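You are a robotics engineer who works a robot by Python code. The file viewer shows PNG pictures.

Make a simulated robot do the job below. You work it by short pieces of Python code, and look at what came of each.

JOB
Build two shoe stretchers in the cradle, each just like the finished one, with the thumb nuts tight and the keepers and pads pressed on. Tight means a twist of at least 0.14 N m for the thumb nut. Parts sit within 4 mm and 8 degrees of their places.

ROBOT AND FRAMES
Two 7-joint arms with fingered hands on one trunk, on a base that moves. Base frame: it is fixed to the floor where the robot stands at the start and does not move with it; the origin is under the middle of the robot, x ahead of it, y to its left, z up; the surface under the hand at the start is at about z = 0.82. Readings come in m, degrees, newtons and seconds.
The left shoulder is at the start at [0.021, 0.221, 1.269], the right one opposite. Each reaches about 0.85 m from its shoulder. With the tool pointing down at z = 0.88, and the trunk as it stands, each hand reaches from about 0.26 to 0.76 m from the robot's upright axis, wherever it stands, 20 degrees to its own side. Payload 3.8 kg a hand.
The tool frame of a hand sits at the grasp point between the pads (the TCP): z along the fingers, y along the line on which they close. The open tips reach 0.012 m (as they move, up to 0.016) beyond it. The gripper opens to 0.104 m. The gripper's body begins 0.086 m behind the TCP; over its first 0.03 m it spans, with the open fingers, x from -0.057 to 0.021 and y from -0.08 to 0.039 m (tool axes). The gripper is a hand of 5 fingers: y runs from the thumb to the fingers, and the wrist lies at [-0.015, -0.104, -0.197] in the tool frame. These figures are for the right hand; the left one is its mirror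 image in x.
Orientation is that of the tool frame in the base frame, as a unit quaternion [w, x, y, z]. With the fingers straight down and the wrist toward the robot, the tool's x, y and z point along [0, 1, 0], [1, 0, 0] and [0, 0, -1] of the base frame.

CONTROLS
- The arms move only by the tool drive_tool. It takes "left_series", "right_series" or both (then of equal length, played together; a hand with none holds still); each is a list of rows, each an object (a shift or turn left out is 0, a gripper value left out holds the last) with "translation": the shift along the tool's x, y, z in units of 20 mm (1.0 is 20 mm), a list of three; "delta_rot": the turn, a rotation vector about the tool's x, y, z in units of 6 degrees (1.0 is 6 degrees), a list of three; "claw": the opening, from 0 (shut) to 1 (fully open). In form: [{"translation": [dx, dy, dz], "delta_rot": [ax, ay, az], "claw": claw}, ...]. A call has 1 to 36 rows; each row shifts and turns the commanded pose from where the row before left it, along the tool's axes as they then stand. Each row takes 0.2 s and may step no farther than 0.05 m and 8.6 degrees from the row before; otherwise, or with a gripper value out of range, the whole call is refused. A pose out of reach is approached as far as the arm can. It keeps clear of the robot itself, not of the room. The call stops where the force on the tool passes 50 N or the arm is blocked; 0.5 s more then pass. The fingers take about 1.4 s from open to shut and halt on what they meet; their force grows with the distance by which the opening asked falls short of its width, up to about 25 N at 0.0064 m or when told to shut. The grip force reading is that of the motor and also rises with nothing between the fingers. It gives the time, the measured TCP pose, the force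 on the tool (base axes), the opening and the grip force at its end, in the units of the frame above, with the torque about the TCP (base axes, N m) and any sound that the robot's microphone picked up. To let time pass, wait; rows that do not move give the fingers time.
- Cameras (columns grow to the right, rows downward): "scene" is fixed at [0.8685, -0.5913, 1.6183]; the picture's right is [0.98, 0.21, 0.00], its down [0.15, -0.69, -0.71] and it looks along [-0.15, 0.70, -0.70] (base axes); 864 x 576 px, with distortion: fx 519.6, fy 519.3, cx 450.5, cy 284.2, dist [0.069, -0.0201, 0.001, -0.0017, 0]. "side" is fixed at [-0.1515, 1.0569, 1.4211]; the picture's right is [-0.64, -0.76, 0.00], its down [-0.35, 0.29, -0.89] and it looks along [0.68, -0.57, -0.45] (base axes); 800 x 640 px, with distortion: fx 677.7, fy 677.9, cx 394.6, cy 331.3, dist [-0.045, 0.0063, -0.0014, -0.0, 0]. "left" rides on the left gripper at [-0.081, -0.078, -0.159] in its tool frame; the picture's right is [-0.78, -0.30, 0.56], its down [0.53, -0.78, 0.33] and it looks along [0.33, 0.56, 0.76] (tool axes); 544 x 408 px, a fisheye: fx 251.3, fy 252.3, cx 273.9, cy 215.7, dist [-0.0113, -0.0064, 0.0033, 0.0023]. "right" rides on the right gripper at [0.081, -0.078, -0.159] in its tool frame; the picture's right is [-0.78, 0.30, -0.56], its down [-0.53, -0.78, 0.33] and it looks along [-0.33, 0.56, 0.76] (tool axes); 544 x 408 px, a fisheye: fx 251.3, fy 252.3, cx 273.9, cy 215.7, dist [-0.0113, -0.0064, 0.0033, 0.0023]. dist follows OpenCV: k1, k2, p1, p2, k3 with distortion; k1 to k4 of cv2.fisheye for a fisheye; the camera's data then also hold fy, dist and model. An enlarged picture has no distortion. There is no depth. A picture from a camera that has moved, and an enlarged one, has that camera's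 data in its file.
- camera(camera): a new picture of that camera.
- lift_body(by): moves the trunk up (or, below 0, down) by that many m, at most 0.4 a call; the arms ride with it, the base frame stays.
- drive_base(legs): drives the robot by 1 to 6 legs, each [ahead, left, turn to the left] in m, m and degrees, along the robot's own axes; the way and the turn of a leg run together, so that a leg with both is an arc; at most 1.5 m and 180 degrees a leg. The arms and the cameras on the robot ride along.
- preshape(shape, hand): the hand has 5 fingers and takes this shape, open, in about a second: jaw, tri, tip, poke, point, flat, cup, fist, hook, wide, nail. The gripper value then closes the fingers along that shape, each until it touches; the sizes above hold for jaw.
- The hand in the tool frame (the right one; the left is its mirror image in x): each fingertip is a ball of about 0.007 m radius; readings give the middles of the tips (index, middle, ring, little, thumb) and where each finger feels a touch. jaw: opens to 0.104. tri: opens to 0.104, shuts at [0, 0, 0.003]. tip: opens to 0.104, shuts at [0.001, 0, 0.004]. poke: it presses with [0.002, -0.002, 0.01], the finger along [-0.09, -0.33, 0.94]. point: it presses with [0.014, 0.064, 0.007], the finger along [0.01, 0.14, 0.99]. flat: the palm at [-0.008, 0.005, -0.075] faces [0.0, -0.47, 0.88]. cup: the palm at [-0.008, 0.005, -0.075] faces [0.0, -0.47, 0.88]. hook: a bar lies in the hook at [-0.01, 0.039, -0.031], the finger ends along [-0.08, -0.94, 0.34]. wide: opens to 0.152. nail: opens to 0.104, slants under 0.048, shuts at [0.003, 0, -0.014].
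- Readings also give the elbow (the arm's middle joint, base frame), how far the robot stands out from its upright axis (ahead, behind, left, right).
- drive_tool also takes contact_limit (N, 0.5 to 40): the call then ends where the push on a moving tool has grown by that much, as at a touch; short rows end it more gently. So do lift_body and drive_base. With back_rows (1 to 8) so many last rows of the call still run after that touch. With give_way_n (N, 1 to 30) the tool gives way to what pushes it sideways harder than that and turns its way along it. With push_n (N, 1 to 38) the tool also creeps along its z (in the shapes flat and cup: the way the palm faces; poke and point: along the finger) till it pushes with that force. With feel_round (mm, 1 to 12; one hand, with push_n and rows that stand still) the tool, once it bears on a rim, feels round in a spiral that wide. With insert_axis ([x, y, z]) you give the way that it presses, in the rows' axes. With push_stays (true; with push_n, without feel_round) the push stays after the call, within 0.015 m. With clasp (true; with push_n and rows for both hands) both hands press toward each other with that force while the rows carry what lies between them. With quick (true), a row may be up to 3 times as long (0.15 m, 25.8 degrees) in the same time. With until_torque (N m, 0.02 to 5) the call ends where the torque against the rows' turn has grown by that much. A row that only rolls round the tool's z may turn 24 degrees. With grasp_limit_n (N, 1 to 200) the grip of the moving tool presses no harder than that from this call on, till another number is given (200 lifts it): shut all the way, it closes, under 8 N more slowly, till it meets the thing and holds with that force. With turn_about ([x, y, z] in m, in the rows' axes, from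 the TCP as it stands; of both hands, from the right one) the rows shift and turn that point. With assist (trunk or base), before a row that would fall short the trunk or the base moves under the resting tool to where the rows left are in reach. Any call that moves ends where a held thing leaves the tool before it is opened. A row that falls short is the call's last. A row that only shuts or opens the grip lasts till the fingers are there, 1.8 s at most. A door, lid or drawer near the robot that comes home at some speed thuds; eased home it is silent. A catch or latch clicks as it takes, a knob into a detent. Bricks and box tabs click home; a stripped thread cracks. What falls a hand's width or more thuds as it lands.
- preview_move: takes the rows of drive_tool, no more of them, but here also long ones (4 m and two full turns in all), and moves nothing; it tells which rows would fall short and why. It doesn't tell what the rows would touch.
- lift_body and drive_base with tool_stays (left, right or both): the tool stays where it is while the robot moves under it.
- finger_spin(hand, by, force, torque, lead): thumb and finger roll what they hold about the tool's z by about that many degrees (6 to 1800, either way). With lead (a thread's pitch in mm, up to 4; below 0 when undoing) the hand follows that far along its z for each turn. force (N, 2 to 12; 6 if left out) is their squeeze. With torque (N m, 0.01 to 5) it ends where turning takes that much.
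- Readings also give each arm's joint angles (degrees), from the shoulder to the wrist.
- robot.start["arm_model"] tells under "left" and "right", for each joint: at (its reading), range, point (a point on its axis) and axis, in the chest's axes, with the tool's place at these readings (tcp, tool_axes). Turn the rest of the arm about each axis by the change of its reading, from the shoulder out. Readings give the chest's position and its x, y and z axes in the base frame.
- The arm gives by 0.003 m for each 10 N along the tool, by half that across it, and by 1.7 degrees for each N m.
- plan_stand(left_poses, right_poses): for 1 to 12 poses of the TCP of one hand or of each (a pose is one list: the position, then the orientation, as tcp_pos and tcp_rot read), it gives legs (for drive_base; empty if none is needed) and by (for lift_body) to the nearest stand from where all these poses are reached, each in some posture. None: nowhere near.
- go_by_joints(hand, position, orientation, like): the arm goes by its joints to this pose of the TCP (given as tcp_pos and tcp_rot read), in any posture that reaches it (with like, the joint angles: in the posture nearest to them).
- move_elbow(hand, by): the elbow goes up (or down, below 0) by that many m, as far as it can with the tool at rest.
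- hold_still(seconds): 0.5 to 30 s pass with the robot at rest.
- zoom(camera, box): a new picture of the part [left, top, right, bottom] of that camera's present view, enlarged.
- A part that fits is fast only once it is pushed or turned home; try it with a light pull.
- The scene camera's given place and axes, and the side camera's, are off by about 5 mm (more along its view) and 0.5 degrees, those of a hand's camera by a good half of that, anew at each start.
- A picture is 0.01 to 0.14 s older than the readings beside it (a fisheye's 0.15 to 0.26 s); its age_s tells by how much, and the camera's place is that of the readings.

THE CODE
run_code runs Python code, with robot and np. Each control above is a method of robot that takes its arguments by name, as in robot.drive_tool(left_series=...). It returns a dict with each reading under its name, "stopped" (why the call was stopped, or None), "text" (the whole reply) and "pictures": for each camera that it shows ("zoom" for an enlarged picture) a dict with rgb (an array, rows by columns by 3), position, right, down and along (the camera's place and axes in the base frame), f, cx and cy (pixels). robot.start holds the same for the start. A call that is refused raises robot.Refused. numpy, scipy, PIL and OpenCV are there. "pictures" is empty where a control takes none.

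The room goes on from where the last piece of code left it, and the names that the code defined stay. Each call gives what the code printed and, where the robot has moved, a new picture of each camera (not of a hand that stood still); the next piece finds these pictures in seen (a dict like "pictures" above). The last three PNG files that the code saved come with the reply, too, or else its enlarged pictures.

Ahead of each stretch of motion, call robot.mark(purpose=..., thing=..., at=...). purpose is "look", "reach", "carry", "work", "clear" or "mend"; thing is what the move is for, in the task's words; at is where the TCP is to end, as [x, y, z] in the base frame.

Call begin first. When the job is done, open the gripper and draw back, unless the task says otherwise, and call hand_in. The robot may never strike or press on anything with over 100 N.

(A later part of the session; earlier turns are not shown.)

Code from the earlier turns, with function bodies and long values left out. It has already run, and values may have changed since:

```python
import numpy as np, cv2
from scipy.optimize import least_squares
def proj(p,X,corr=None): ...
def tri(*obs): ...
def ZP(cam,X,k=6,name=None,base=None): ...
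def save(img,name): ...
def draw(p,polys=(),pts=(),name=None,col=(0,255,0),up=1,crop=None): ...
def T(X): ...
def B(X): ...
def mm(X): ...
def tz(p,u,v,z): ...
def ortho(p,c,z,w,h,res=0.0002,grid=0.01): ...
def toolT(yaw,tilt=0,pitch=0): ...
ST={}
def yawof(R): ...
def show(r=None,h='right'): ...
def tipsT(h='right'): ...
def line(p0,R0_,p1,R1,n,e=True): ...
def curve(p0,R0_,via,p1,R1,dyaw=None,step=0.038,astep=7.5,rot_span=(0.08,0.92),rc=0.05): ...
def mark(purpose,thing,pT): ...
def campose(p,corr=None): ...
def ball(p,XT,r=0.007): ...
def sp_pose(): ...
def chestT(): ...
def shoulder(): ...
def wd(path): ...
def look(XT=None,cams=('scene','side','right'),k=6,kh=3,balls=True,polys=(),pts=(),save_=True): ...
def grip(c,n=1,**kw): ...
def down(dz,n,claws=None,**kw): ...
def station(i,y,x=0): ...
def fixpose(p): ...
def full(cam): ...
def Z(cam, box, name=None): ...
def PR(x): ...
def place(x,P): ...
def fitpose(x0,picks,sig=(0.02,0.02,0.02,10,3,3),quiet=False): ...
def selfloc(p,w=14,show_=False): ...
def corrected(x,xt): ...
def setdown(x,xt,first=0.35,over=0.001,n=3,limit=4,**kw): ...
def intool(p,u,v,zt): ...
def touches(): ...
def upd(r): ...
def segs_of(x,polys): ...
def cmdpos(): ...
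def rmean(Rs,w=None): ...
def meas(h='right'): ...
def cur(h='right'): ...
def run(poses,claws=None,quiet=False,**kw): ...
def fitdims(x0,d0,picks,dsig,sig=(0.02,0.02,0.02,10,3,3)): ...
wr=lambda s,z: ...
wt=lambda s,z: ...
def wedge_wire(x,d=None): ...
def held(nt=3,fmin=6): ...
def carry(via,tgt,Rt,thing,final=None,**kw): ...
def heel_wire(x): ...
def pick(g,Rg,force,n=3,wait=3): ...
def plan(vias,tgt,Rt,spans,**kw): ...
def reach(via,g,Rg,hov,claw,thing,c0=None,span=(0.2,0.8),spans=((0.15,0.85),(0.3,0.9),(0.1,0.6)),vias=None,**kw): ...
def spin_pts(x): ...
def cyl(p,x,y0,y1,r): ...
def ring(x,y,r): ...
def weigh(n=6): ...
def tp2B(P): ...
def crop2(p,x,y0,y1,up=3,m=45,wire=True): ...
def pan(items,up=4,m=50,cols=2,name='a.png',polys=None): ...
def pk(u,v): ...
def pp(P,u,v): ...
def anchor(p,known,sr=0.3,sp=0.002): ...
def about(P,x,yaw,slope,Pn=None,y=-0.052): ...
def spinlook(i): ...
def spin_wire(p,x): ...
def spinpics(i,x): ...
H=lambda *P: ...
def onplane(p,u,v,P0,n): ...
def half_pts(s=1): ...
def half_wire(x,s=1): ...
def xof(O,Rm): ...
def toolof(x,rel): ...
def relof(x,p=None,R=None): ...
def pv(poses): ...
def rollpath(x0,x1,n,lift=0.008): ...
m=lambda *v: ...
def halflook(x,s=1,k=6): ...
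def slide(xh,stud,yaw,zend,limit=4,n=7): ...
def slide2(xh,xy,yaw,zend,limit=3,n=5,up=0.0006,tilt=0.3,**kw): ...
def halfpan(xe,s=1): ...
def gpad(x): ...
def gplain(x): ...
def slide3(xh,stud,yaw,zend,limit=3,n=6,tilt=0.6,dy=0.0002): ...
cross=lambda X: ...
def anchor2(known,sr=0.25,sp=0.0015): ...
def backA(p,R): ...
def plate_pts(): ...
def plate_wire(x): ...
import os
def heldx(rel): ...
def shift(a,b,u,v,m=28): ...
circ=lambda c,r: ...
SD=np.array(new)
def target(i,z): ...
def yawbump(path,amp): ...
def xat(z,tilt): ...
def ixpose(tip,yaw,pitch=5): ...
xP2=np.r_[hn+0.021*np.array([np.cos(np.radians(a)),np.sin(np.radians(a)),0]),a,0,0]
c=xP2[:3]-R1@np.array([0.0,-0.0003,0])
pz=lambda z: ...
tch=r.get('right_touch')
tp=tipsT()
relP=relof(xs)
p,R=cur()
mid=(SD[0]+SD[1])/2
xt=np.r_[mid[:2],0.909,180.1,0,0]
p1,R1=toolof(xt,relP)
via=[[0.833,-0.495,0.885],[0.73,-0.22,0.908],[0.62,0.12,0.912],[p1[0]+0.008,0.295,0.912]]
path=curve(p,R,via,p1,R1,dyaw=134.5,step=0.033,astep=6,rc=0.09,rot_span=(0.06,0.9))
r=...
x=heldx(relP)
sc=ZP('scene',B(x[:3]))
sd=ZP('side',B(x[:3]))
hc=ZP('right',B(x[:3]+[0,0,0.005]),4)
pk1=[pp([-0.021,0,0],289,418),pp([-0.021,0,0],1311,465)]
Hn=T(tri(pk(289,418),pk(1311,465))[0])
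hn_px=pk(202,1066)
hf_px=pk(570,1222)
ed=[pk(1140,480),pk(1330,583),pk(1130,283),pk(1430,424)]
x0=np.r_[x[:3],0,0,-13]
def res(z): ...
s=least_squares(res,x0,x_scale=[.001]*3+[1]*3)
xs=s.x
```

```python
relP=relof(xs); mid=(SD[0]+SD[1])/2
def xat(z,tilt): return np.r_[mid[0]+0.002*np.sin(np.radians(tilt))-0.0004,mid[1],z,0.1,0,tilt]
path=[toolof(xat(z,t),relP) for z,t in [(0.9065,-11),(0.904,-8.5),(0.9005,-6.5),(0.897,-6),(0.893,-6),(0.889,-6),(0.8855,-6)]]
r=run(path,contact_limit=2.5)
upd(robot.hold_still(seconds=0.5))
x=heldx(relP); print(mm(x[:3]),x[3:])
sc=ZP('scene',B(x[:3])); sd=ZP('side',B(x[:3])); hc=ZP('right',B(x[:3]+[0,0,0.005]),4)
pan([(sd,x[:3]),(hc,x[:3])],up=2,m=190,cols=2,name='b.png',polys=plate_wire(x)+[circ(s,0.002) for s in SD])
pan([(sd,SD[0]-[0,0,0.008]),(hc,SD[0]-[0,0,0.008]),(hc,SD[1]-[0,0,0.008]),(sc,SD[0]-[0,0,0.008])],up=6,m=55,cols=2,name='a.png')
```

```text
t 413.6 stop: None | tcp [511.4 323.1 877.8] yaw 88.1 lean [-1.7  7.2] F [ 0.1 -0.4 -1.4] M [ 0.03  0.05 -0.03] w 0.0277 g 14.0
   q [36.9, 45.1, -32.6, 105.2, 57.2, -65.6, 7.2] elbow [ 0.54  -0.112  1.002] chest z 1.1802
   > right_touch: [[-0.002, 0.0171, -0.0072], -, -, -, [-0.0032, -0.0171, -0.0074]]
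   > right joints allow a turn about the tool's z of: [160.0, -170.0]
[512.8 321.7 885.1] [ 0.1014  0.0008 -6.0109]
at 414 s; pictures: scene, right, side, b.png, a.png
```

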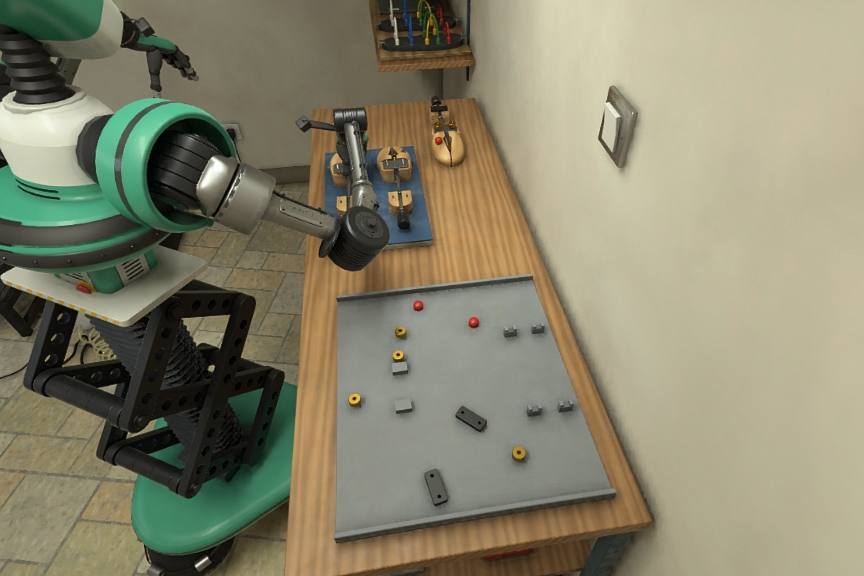

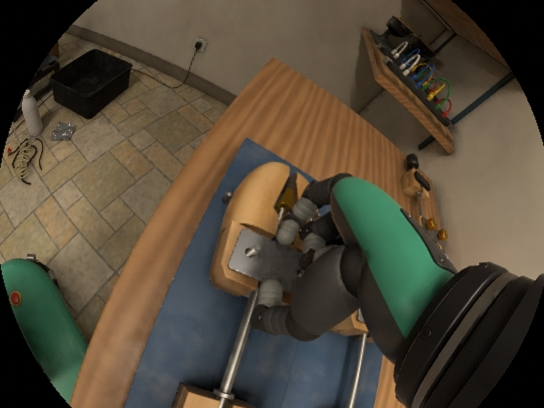

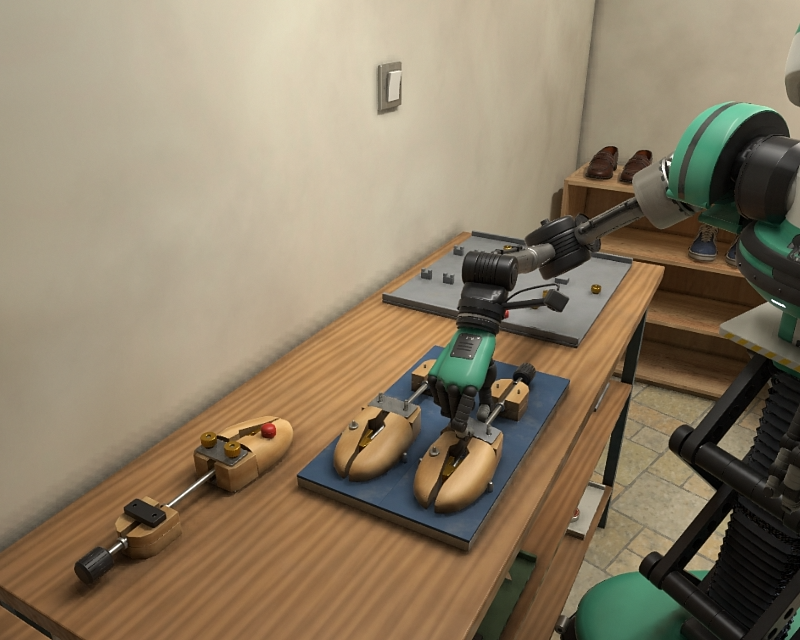

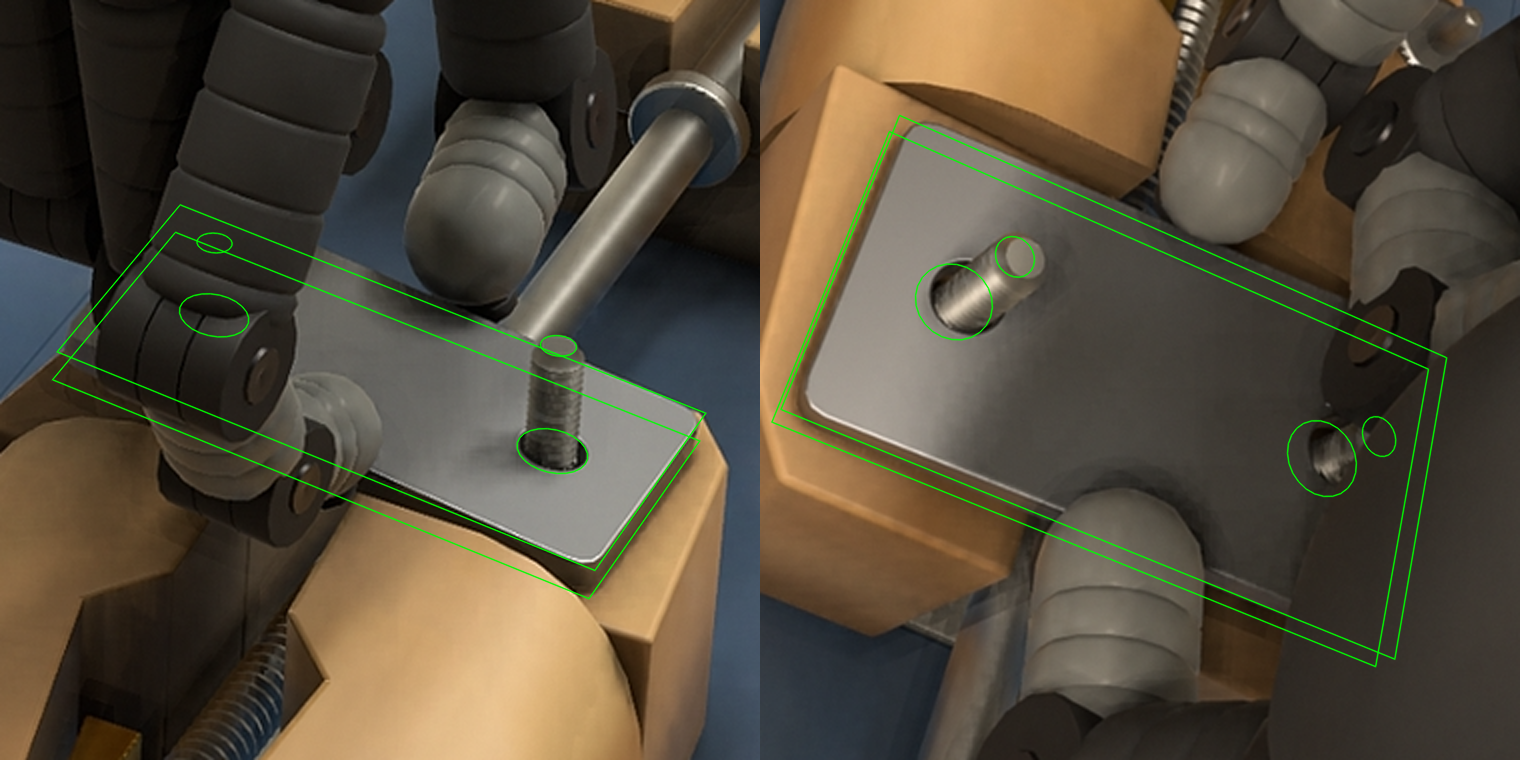

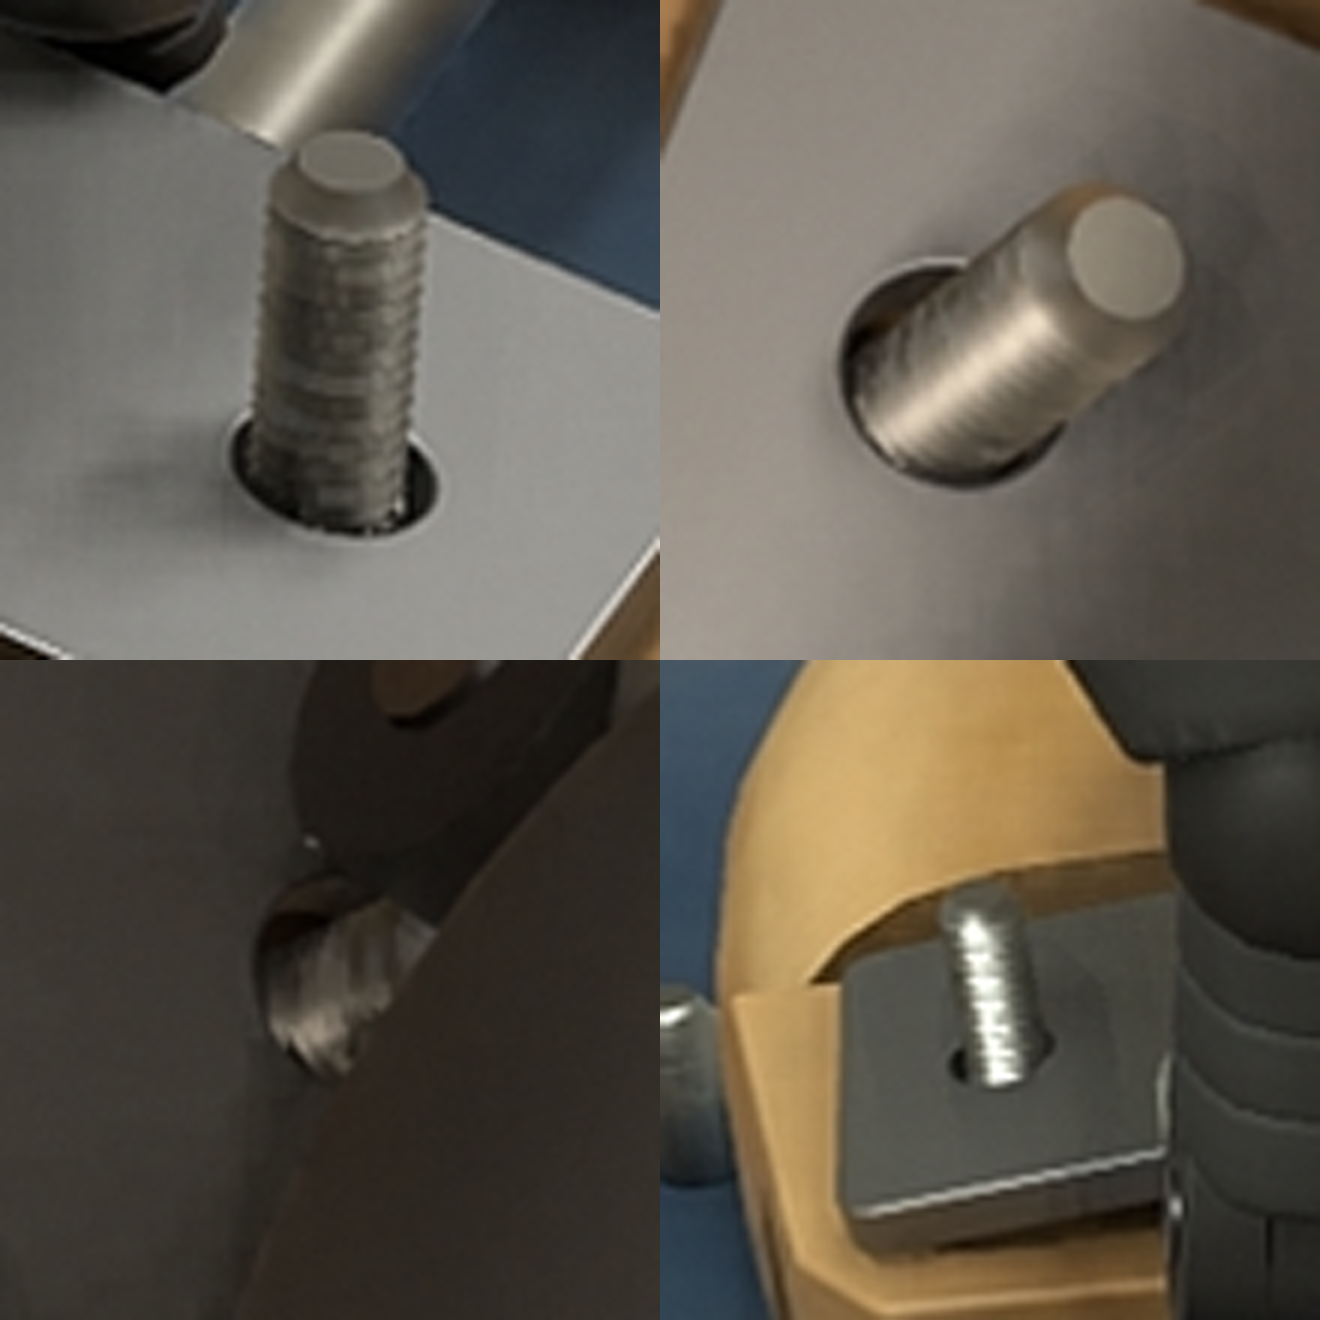

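```python
p,R=cur()
r=run([(p-[0,0,0.001],R),(p-[0,0,0.0018],R)],contact_limit=3)
p,R=cur()
mark('clear','top plate',p+[0,0,0.04])
r=run([(p,R)]*2+[(p+[0,0,0.006],R),(p+[0,0,0.02],R),(p+[0,0,0.035],R),(p+[0,0,0.042],R),(p+[0,0,0.042],R)],[0.36,0.40,0.41,0.41,0.41,0.41,0.41])
xseat=np.r_[mid[:2],0.8823,0,0,0]
sd=ZP('side',B(xseat[:3])); hc=ZP('right',B(xseat[:3]),4)
pan([(sd,xseat[:3]),(hc,xseat[:3])],up=2,m=190,cols=2,name='b.png',polys=plate_wire(xseat)+[circ(s,0.002) for s in SD])
pan([(sd,xseat[:3]),(hc,xseat[:3])],up=2,m=190,cols=2,name='a.png')
```

```text
t 414.8 stop: None | tcp [511.9 322.7 875.9] yaw 88.1 lean [-1.7  7.2] F [0.4 0.  1.1] M [-0.02  0.02 -0.03] w 0.0276 g 13.9
   q [36.6, 45.1, -32.6, 105.1, 57.2, -65.3, 7.1] elbow [ 0.54  -0.111  0.998] chest z 1.1802
   > right_touch: [[-0.001, 0.0168, -0.0077], -, -, -, [-0.002, -0.017, -0.0074]]
   > right joints allow a turn about the tool's z of: [90.0, -170.0]
t 417.3 stop: None | tcp [512.1 323.  918.2] yaw 88.1 lean [-1.7  7.2] F [-0.4  0.1  0.2] M [0.02 0.02 0.02] w 0.042 g 0.0
   q [40.6, 45.5, -31.2, 107.3, 59.3, -70.7, 9.0] elbow [ 0.546 -0.102  1.012] chest z 1.1802
   > right joints allow a turn about the tool's z of: [160.0, -170.0]
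at 417 s; pictures: scene, right, side, b.png, a.png
```

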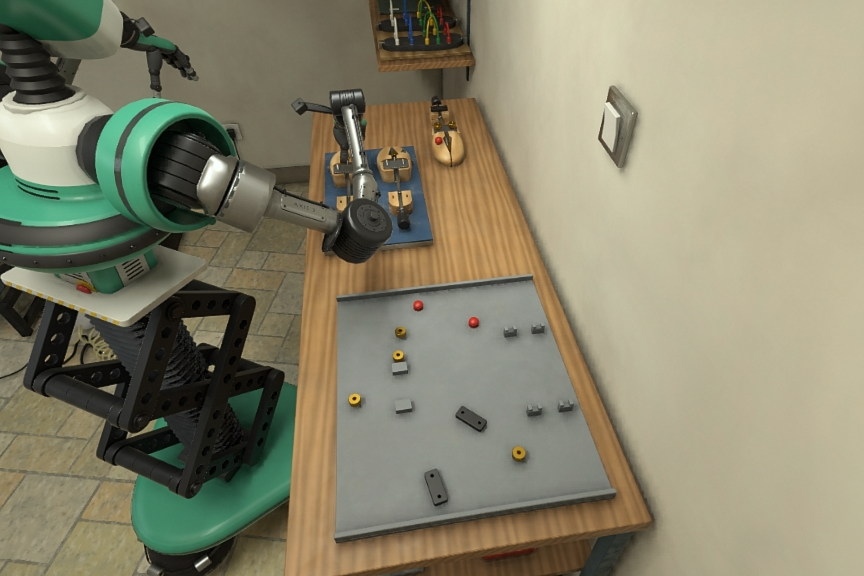

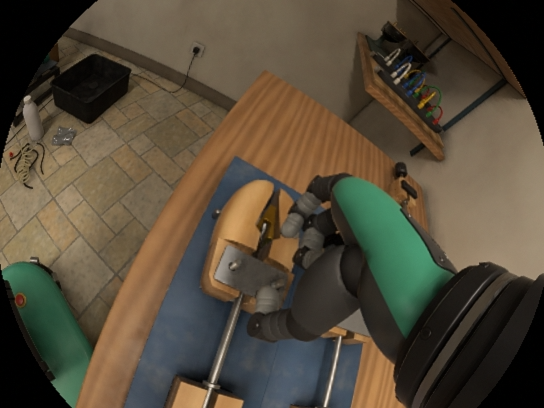

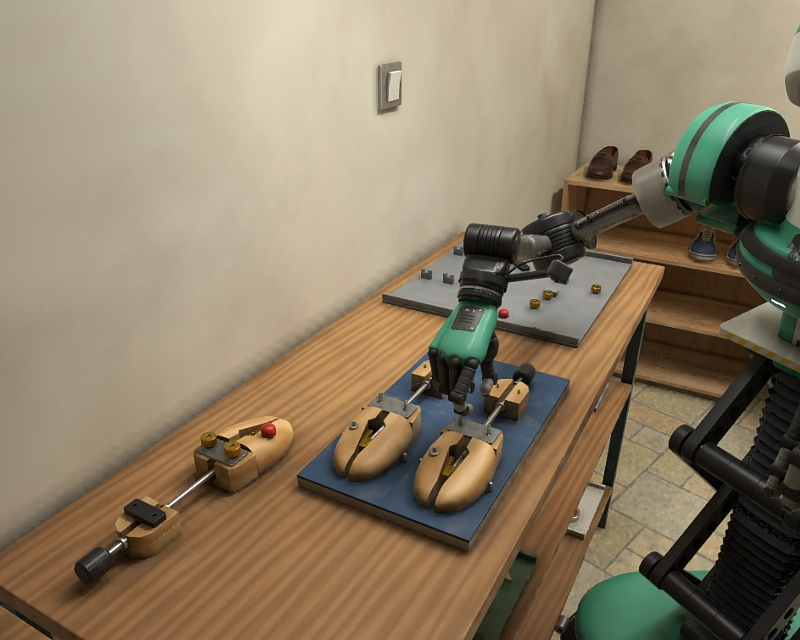

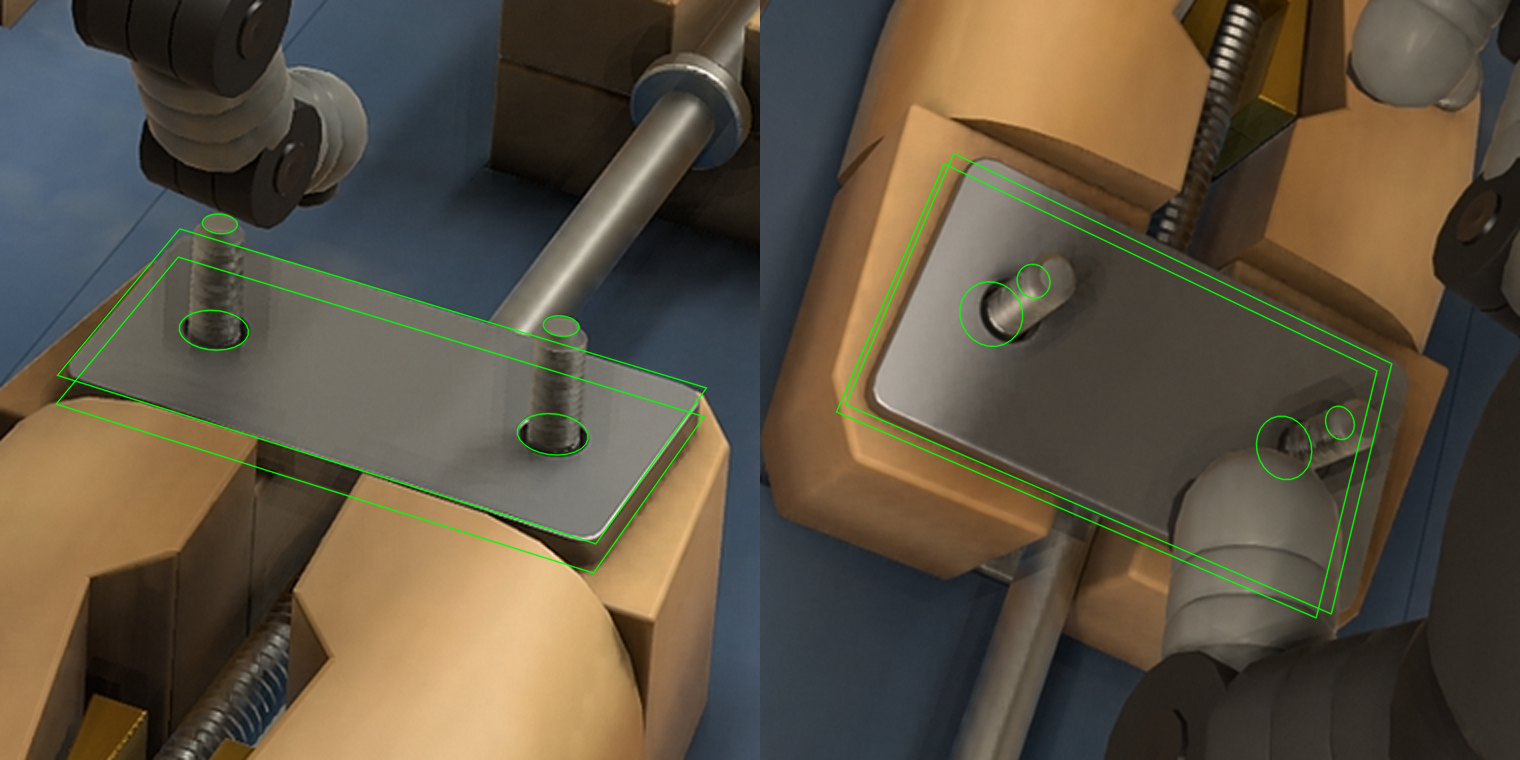

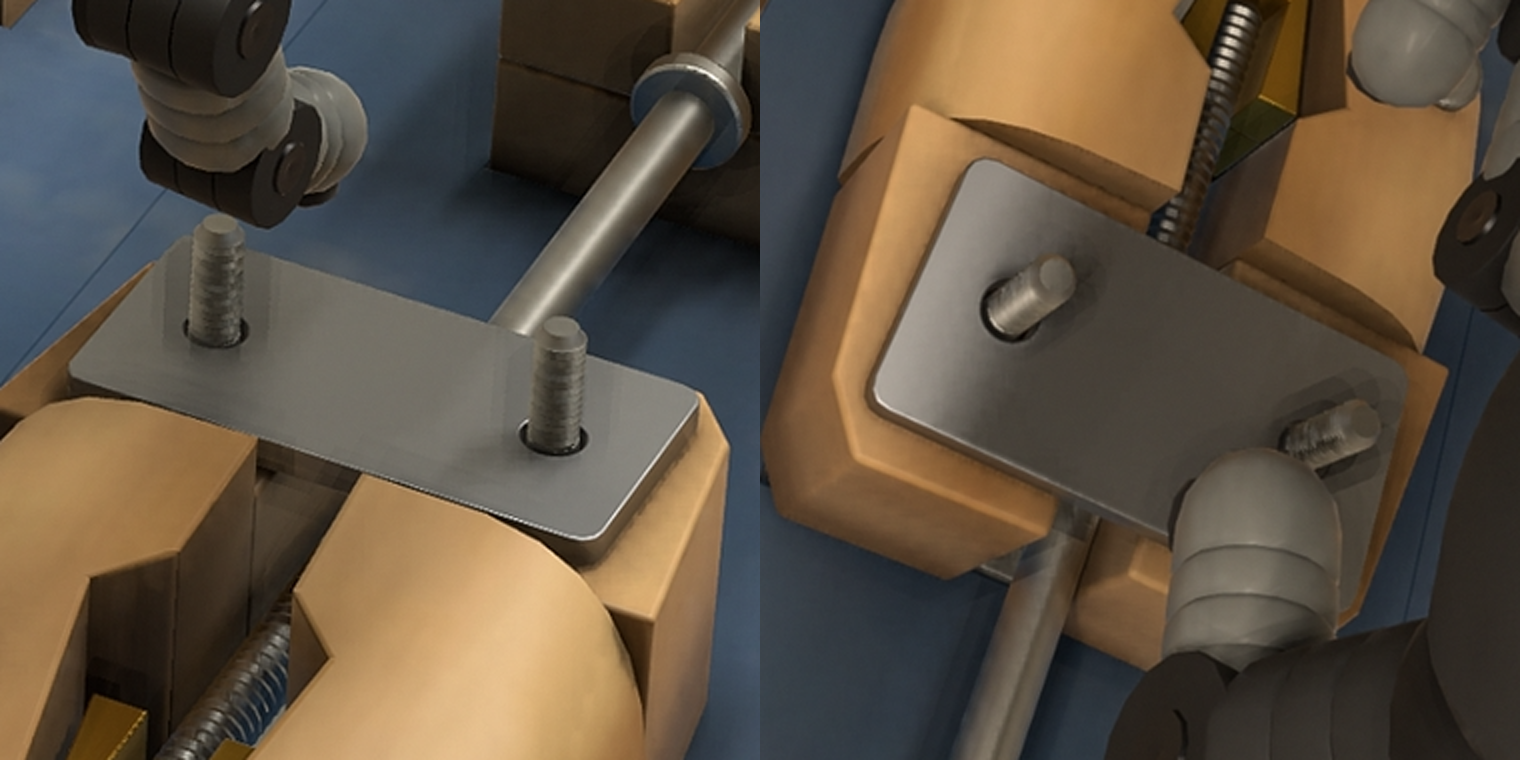

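```python
NU=np.array([(601.2,-210.9,844),(591.8,-268.5,844),(509.9,-350.1,844),(765.3,-491.4,844)])*0.001
scs=[ZP('scene',B(n)) for n in NU]
pan([(s,n) for s,n in zip(scs,NU)],up=4,m=60,cols=2,name='a.png',polys=[circ(n,r) for n in NU for r in (0.011,0.0035)])
sc=Z('scene',[325,290,505,430]); save(ortho(sc,[0.58,-0.27],0.840,0.22,0.28,res=0.0003,grid=0.02),'b.png')
M0=np.array([0.797,0.511,0.88]); sdm=Z('side',[180,410,280,490]); save(sdm['rgb'],'c.png')
```

```text
at 417 s; pictures: a.png, b.png, c.png
```

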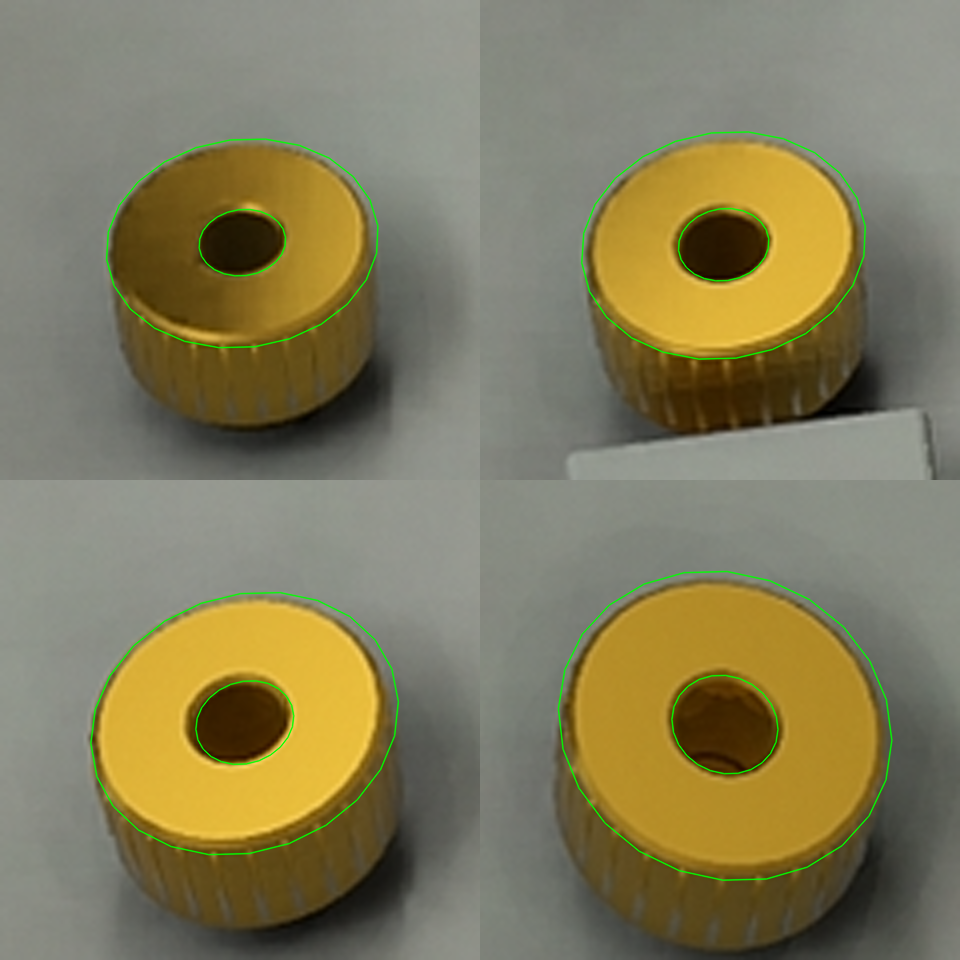

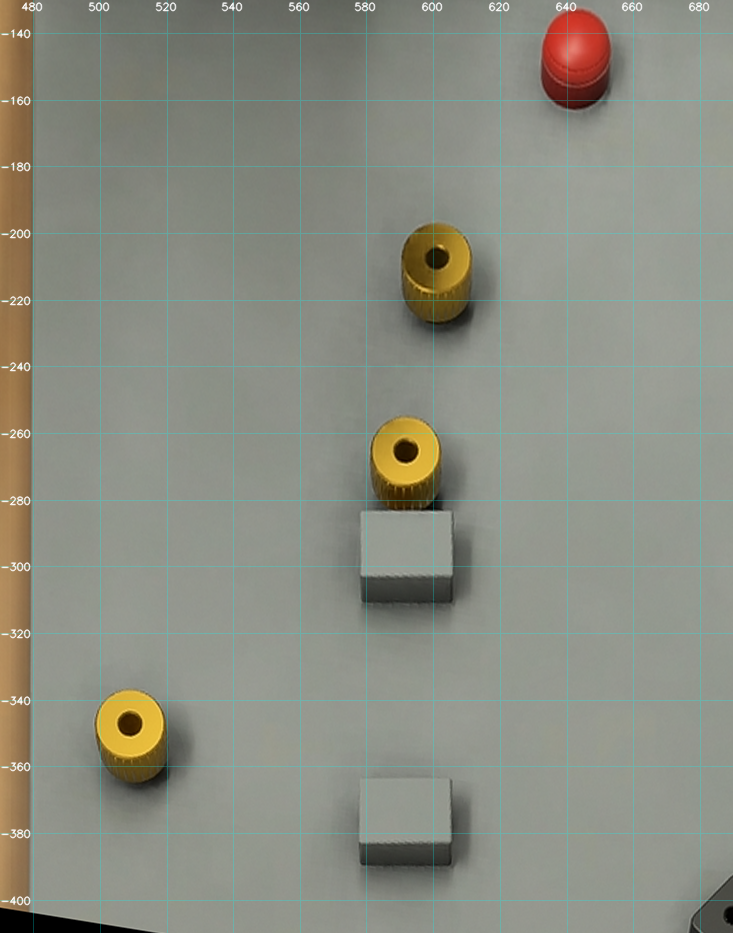

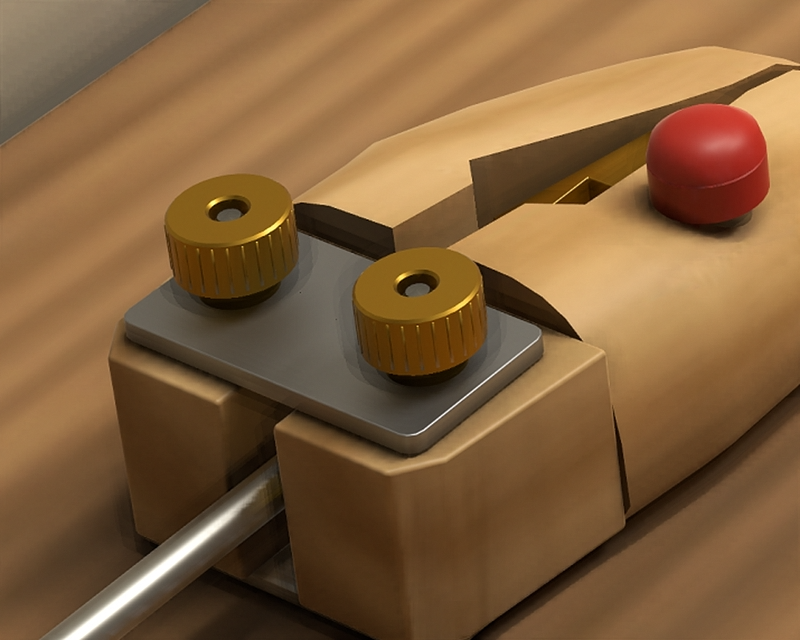

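```python
PANS_=None
pan([(s,n) for s,n in zip(scs,NU)],up=4,m=60,cols=2,name='a.png'); os.remove('a.png')
NU=np.array([tz(*pk(*q),0.844) for q in [(242,242),(723,243),(241,719),(727,722)]]); print(mm(NU))
TP=np.array([0.0005,-0.0005,0.0036])
R1=toolT(55); ball_t=NU[0]-[0,0,0.0055]; p1=ball_t-R1@TP; ph=p1+[0,0,0.020]
p,R=cur()
path=curve(p,R,[[0.60,0.17,0.935],[0.665,-0.04,0.925],[ph[0]+0.008,ph[1]+0.015,0.895]],ph,R1,step=0.045,rc=0.09)
print(len(path),wd(path)); ok=pv(path+[(p1,R1)])
if ok:
    mark('reach','thumb nut',p1)
    r=upd(robot.preshape(shape='tip',hand='right')); show(r)
    n=len(path); r=run(path+[path[-1]]*2,[None]*(n-9)+list(np.linspace(0.9,0.33,6))+[0.33]*5)
    print(np.round(np.array(ST['right_fingertips'])*1000,1))
    o=look(NU[0],cams=('scene','side','right'),kh=4)
```

```text
[[ 601.2 -210.9  844. ]
 [ 591.8 -268.4  844. ]
 [ 509.7 -349.8  844. ]
 [ 765.5 -491.3  844. ]]
17 [0.41 0.4  0.39 0.38 0.36 0.35 0.34 0.34 0.33 0.33 0.33 0.32 0.32 0.32 0.32 0.33 0.33]
preview(19): every row is in reach
t 418.2 stop: None | tcp [512.1 323.  918.2] yaw 88.1 lean [-1.7  7.2] F [0.7 1.  0.2] M [ 0.01 -0.    0.  ] w 0.0983 g 0.0
   q [40.6, 45.5, -31.2, 107.3, 59.3, -70.6, 9.0] elbow [ 0.546 -0.102  1.012] chest z 1.1802
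t 422.4 stop: None | tcp [ 601.4 -210.7  861.9] yaw 55.1 lean [ 0. -0.] F [ 0.5  0.7 -0.8] M [-0.   -0.01  0.02] w 0.0337 g 0.0
   q [-47.8, 5.1, 74.8, 127.0, 80.0, -76.0, -44.2] elbow [ 0.229 -0.342  1.002] chest z 1.182
   > right_mean force: [0.31, -0.29, -0.36]
   > right joints allow a turn about the tool's z of: [50.0, -150.0]
[[ -0.1  23.3   3.8]
 [ -9.4  -3.5 -47.4]
 [-25.3  -6.9 -54.6]
 [-36.8  -8.3 -62.7]
 [ -0.3 -25.    3. ]]
at 422 s; pictures: scene, right, side, a.png, b.png, c.png
```

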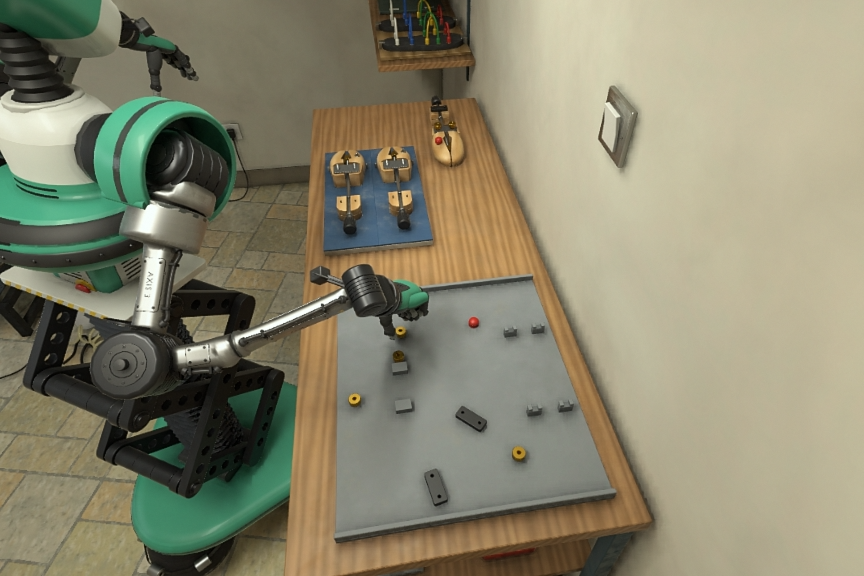

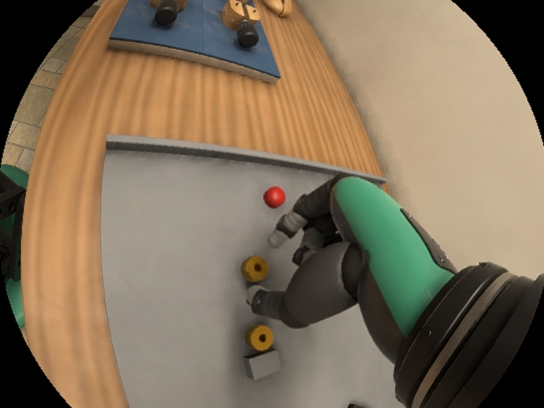

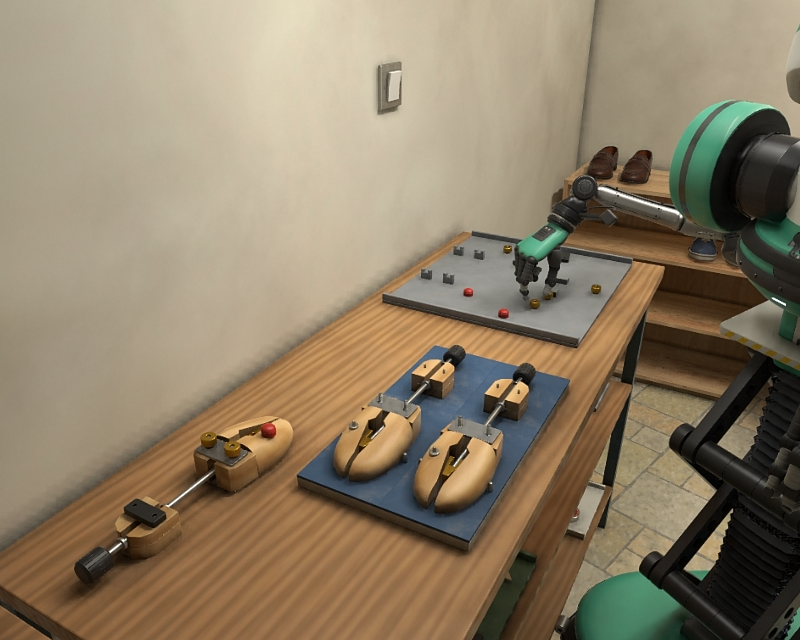

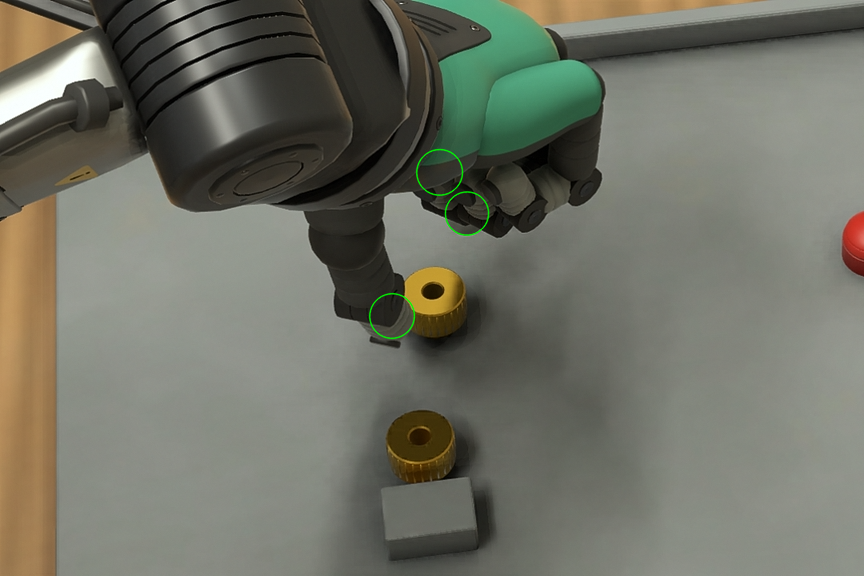

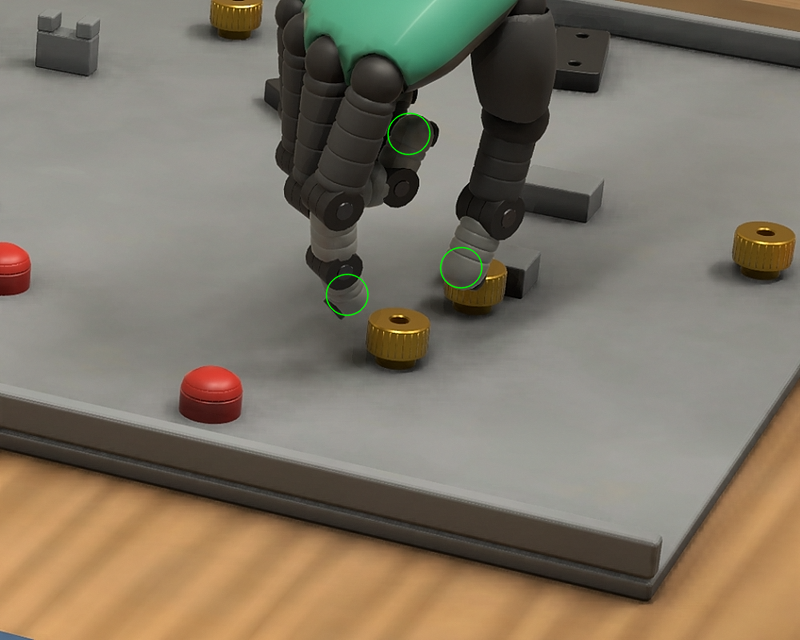

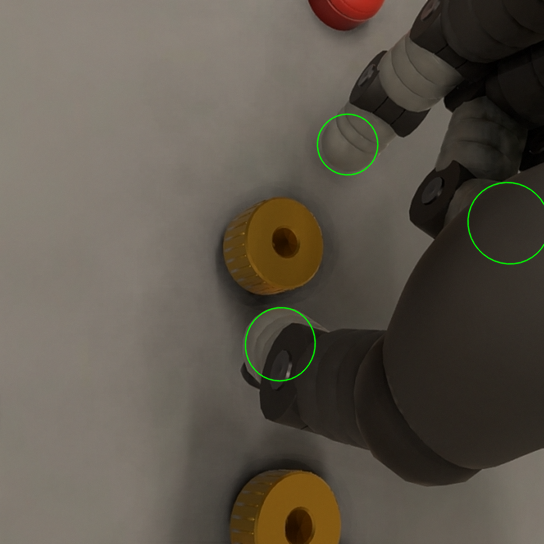

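```python
TP=np.array([0.0,-0.0008,0.0035])
def nut_wire(x):
    t=np.linspace(0,2*np.pi,33); C=lambda r,z:B(place(x,np.c_[r*np.cos(t),r*np.sin(t),z+0*t]))
    return [C(0.0035,0),C(0.010,0),C(0.0108,-0.001),C(0.0108,-0.0105),C(0.007,-0.016)]
def picknut(N,R1,f=8,depth=0.0052):
    p,R=cur(); p1=N-[0,0,depth]-R1@TP
    r=run(line(p,R,p1,R1,4)+[(p1,R1)],contact_limit=4)
    if r['stopped']: return r
    r=grip(0,3,grasp_limit_n=f)
    print(np.round(np.array(ST['right_fingertips'])*1000,1)[[0,4]]); return r
r=picknut(NU[0],R1)
xN=np.r_[NU[0],0,0,0]; relN=relof(xN)
tch=r.get('right_touch')
if tch and tch[0] is not None and tch[4] is not None:
    p,R=cur(); mark('carry','thumb nut',SD[1]+[0,0,0.012])
    r=run([(p+[0,0,0.005],R),(p+[0,0,0.014],R),(p+[0,0,0.02],R),(p+[0,0,0.02],R),(p+[0,0,0.02],R)])
x=heldx(relN); print('in tool',mm(cur()[1].T@(x[:3]-cur()[0])))
sc=ZP('scene',B(x[:3])); sd=ZP('side',B(x[:3])); hc=ZP('right',B(x[:3]),6)
pan([(sc,x[:3]),(sd,x[:3])],up=5,m=70,cols=2,name='a.png',polys=nut_wire(x)); draw(hc,nut_wire(x),name='b.png')
```

```text
t 423.8 stop: None | tcp [ 601.5 -210.7  842.2] yaw 55.0 lean [ 0. -0.] F [ 0.7  0.1 -0.3] M [-0.01  0.    0.04] w 0.0337 g 0.1
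   q [-46.9, 4.4, 72.2, 125.2, 78.2, -74.2, -46.1] elbow [ 0.228 -0.341  0.998] chest z 1.182
   > right joints allow a turn about the tool's z of: [60.0, -170.0]
t 425.7 stop: None | tcp [ 601.5 -210.8  842.2] yaw 55.0 lean [ 0. -0.] F [-0.1 -0.6 -0.3] M [-0.02 -0.    0.  ] w 0.0145 g 7.8
   q [-46.9, 4.4, 72.2, 125.2, 78.1, -74.2, -46.2] elbow [ 0.228 -0.341  0.998] chest z 1.182
   > right_mean force: [0.15, 0.31, 0.06]
   > right_touch: [[0.0022, 0.0102, 0.0041], -, -, -, [-0.0006, -0.0093, 0.0032]]
   > right joints allow a turn about the tool's z of: [60.0, -170.0]
[[  0.9  14.5   4. ]
 [  0.4 -15.5   3.2]]
t 426.9 stop: None | tcp [ 601.9 -210.9  862.3] yaw 55.0 lean [ 0. -0.] F [-0.1 -0.3 -0.1] M [-0.   -0.01 -0.01] w 0.0164 g 7.8
   q [-47.8, 5.4, 74.8, 127.0, 79.9, -76.0, -43.9] elbow [ 0.234 -0.348  1.004] chest z 1.1819
   > right_mean force: [-0.43, 0.05, -0.51]
   > right_touch: [[0.0009, 0.01, 0.0042], -, -, -, [0.0008, -0.0102, 0.0034]]
   > right joints allow a turn about the tool's z of: [50.0, -150.0]
in tool [ 0.2 -0.2 -1.8]
at 427 s; pictures: scene, right, side, a.png, b.png
```

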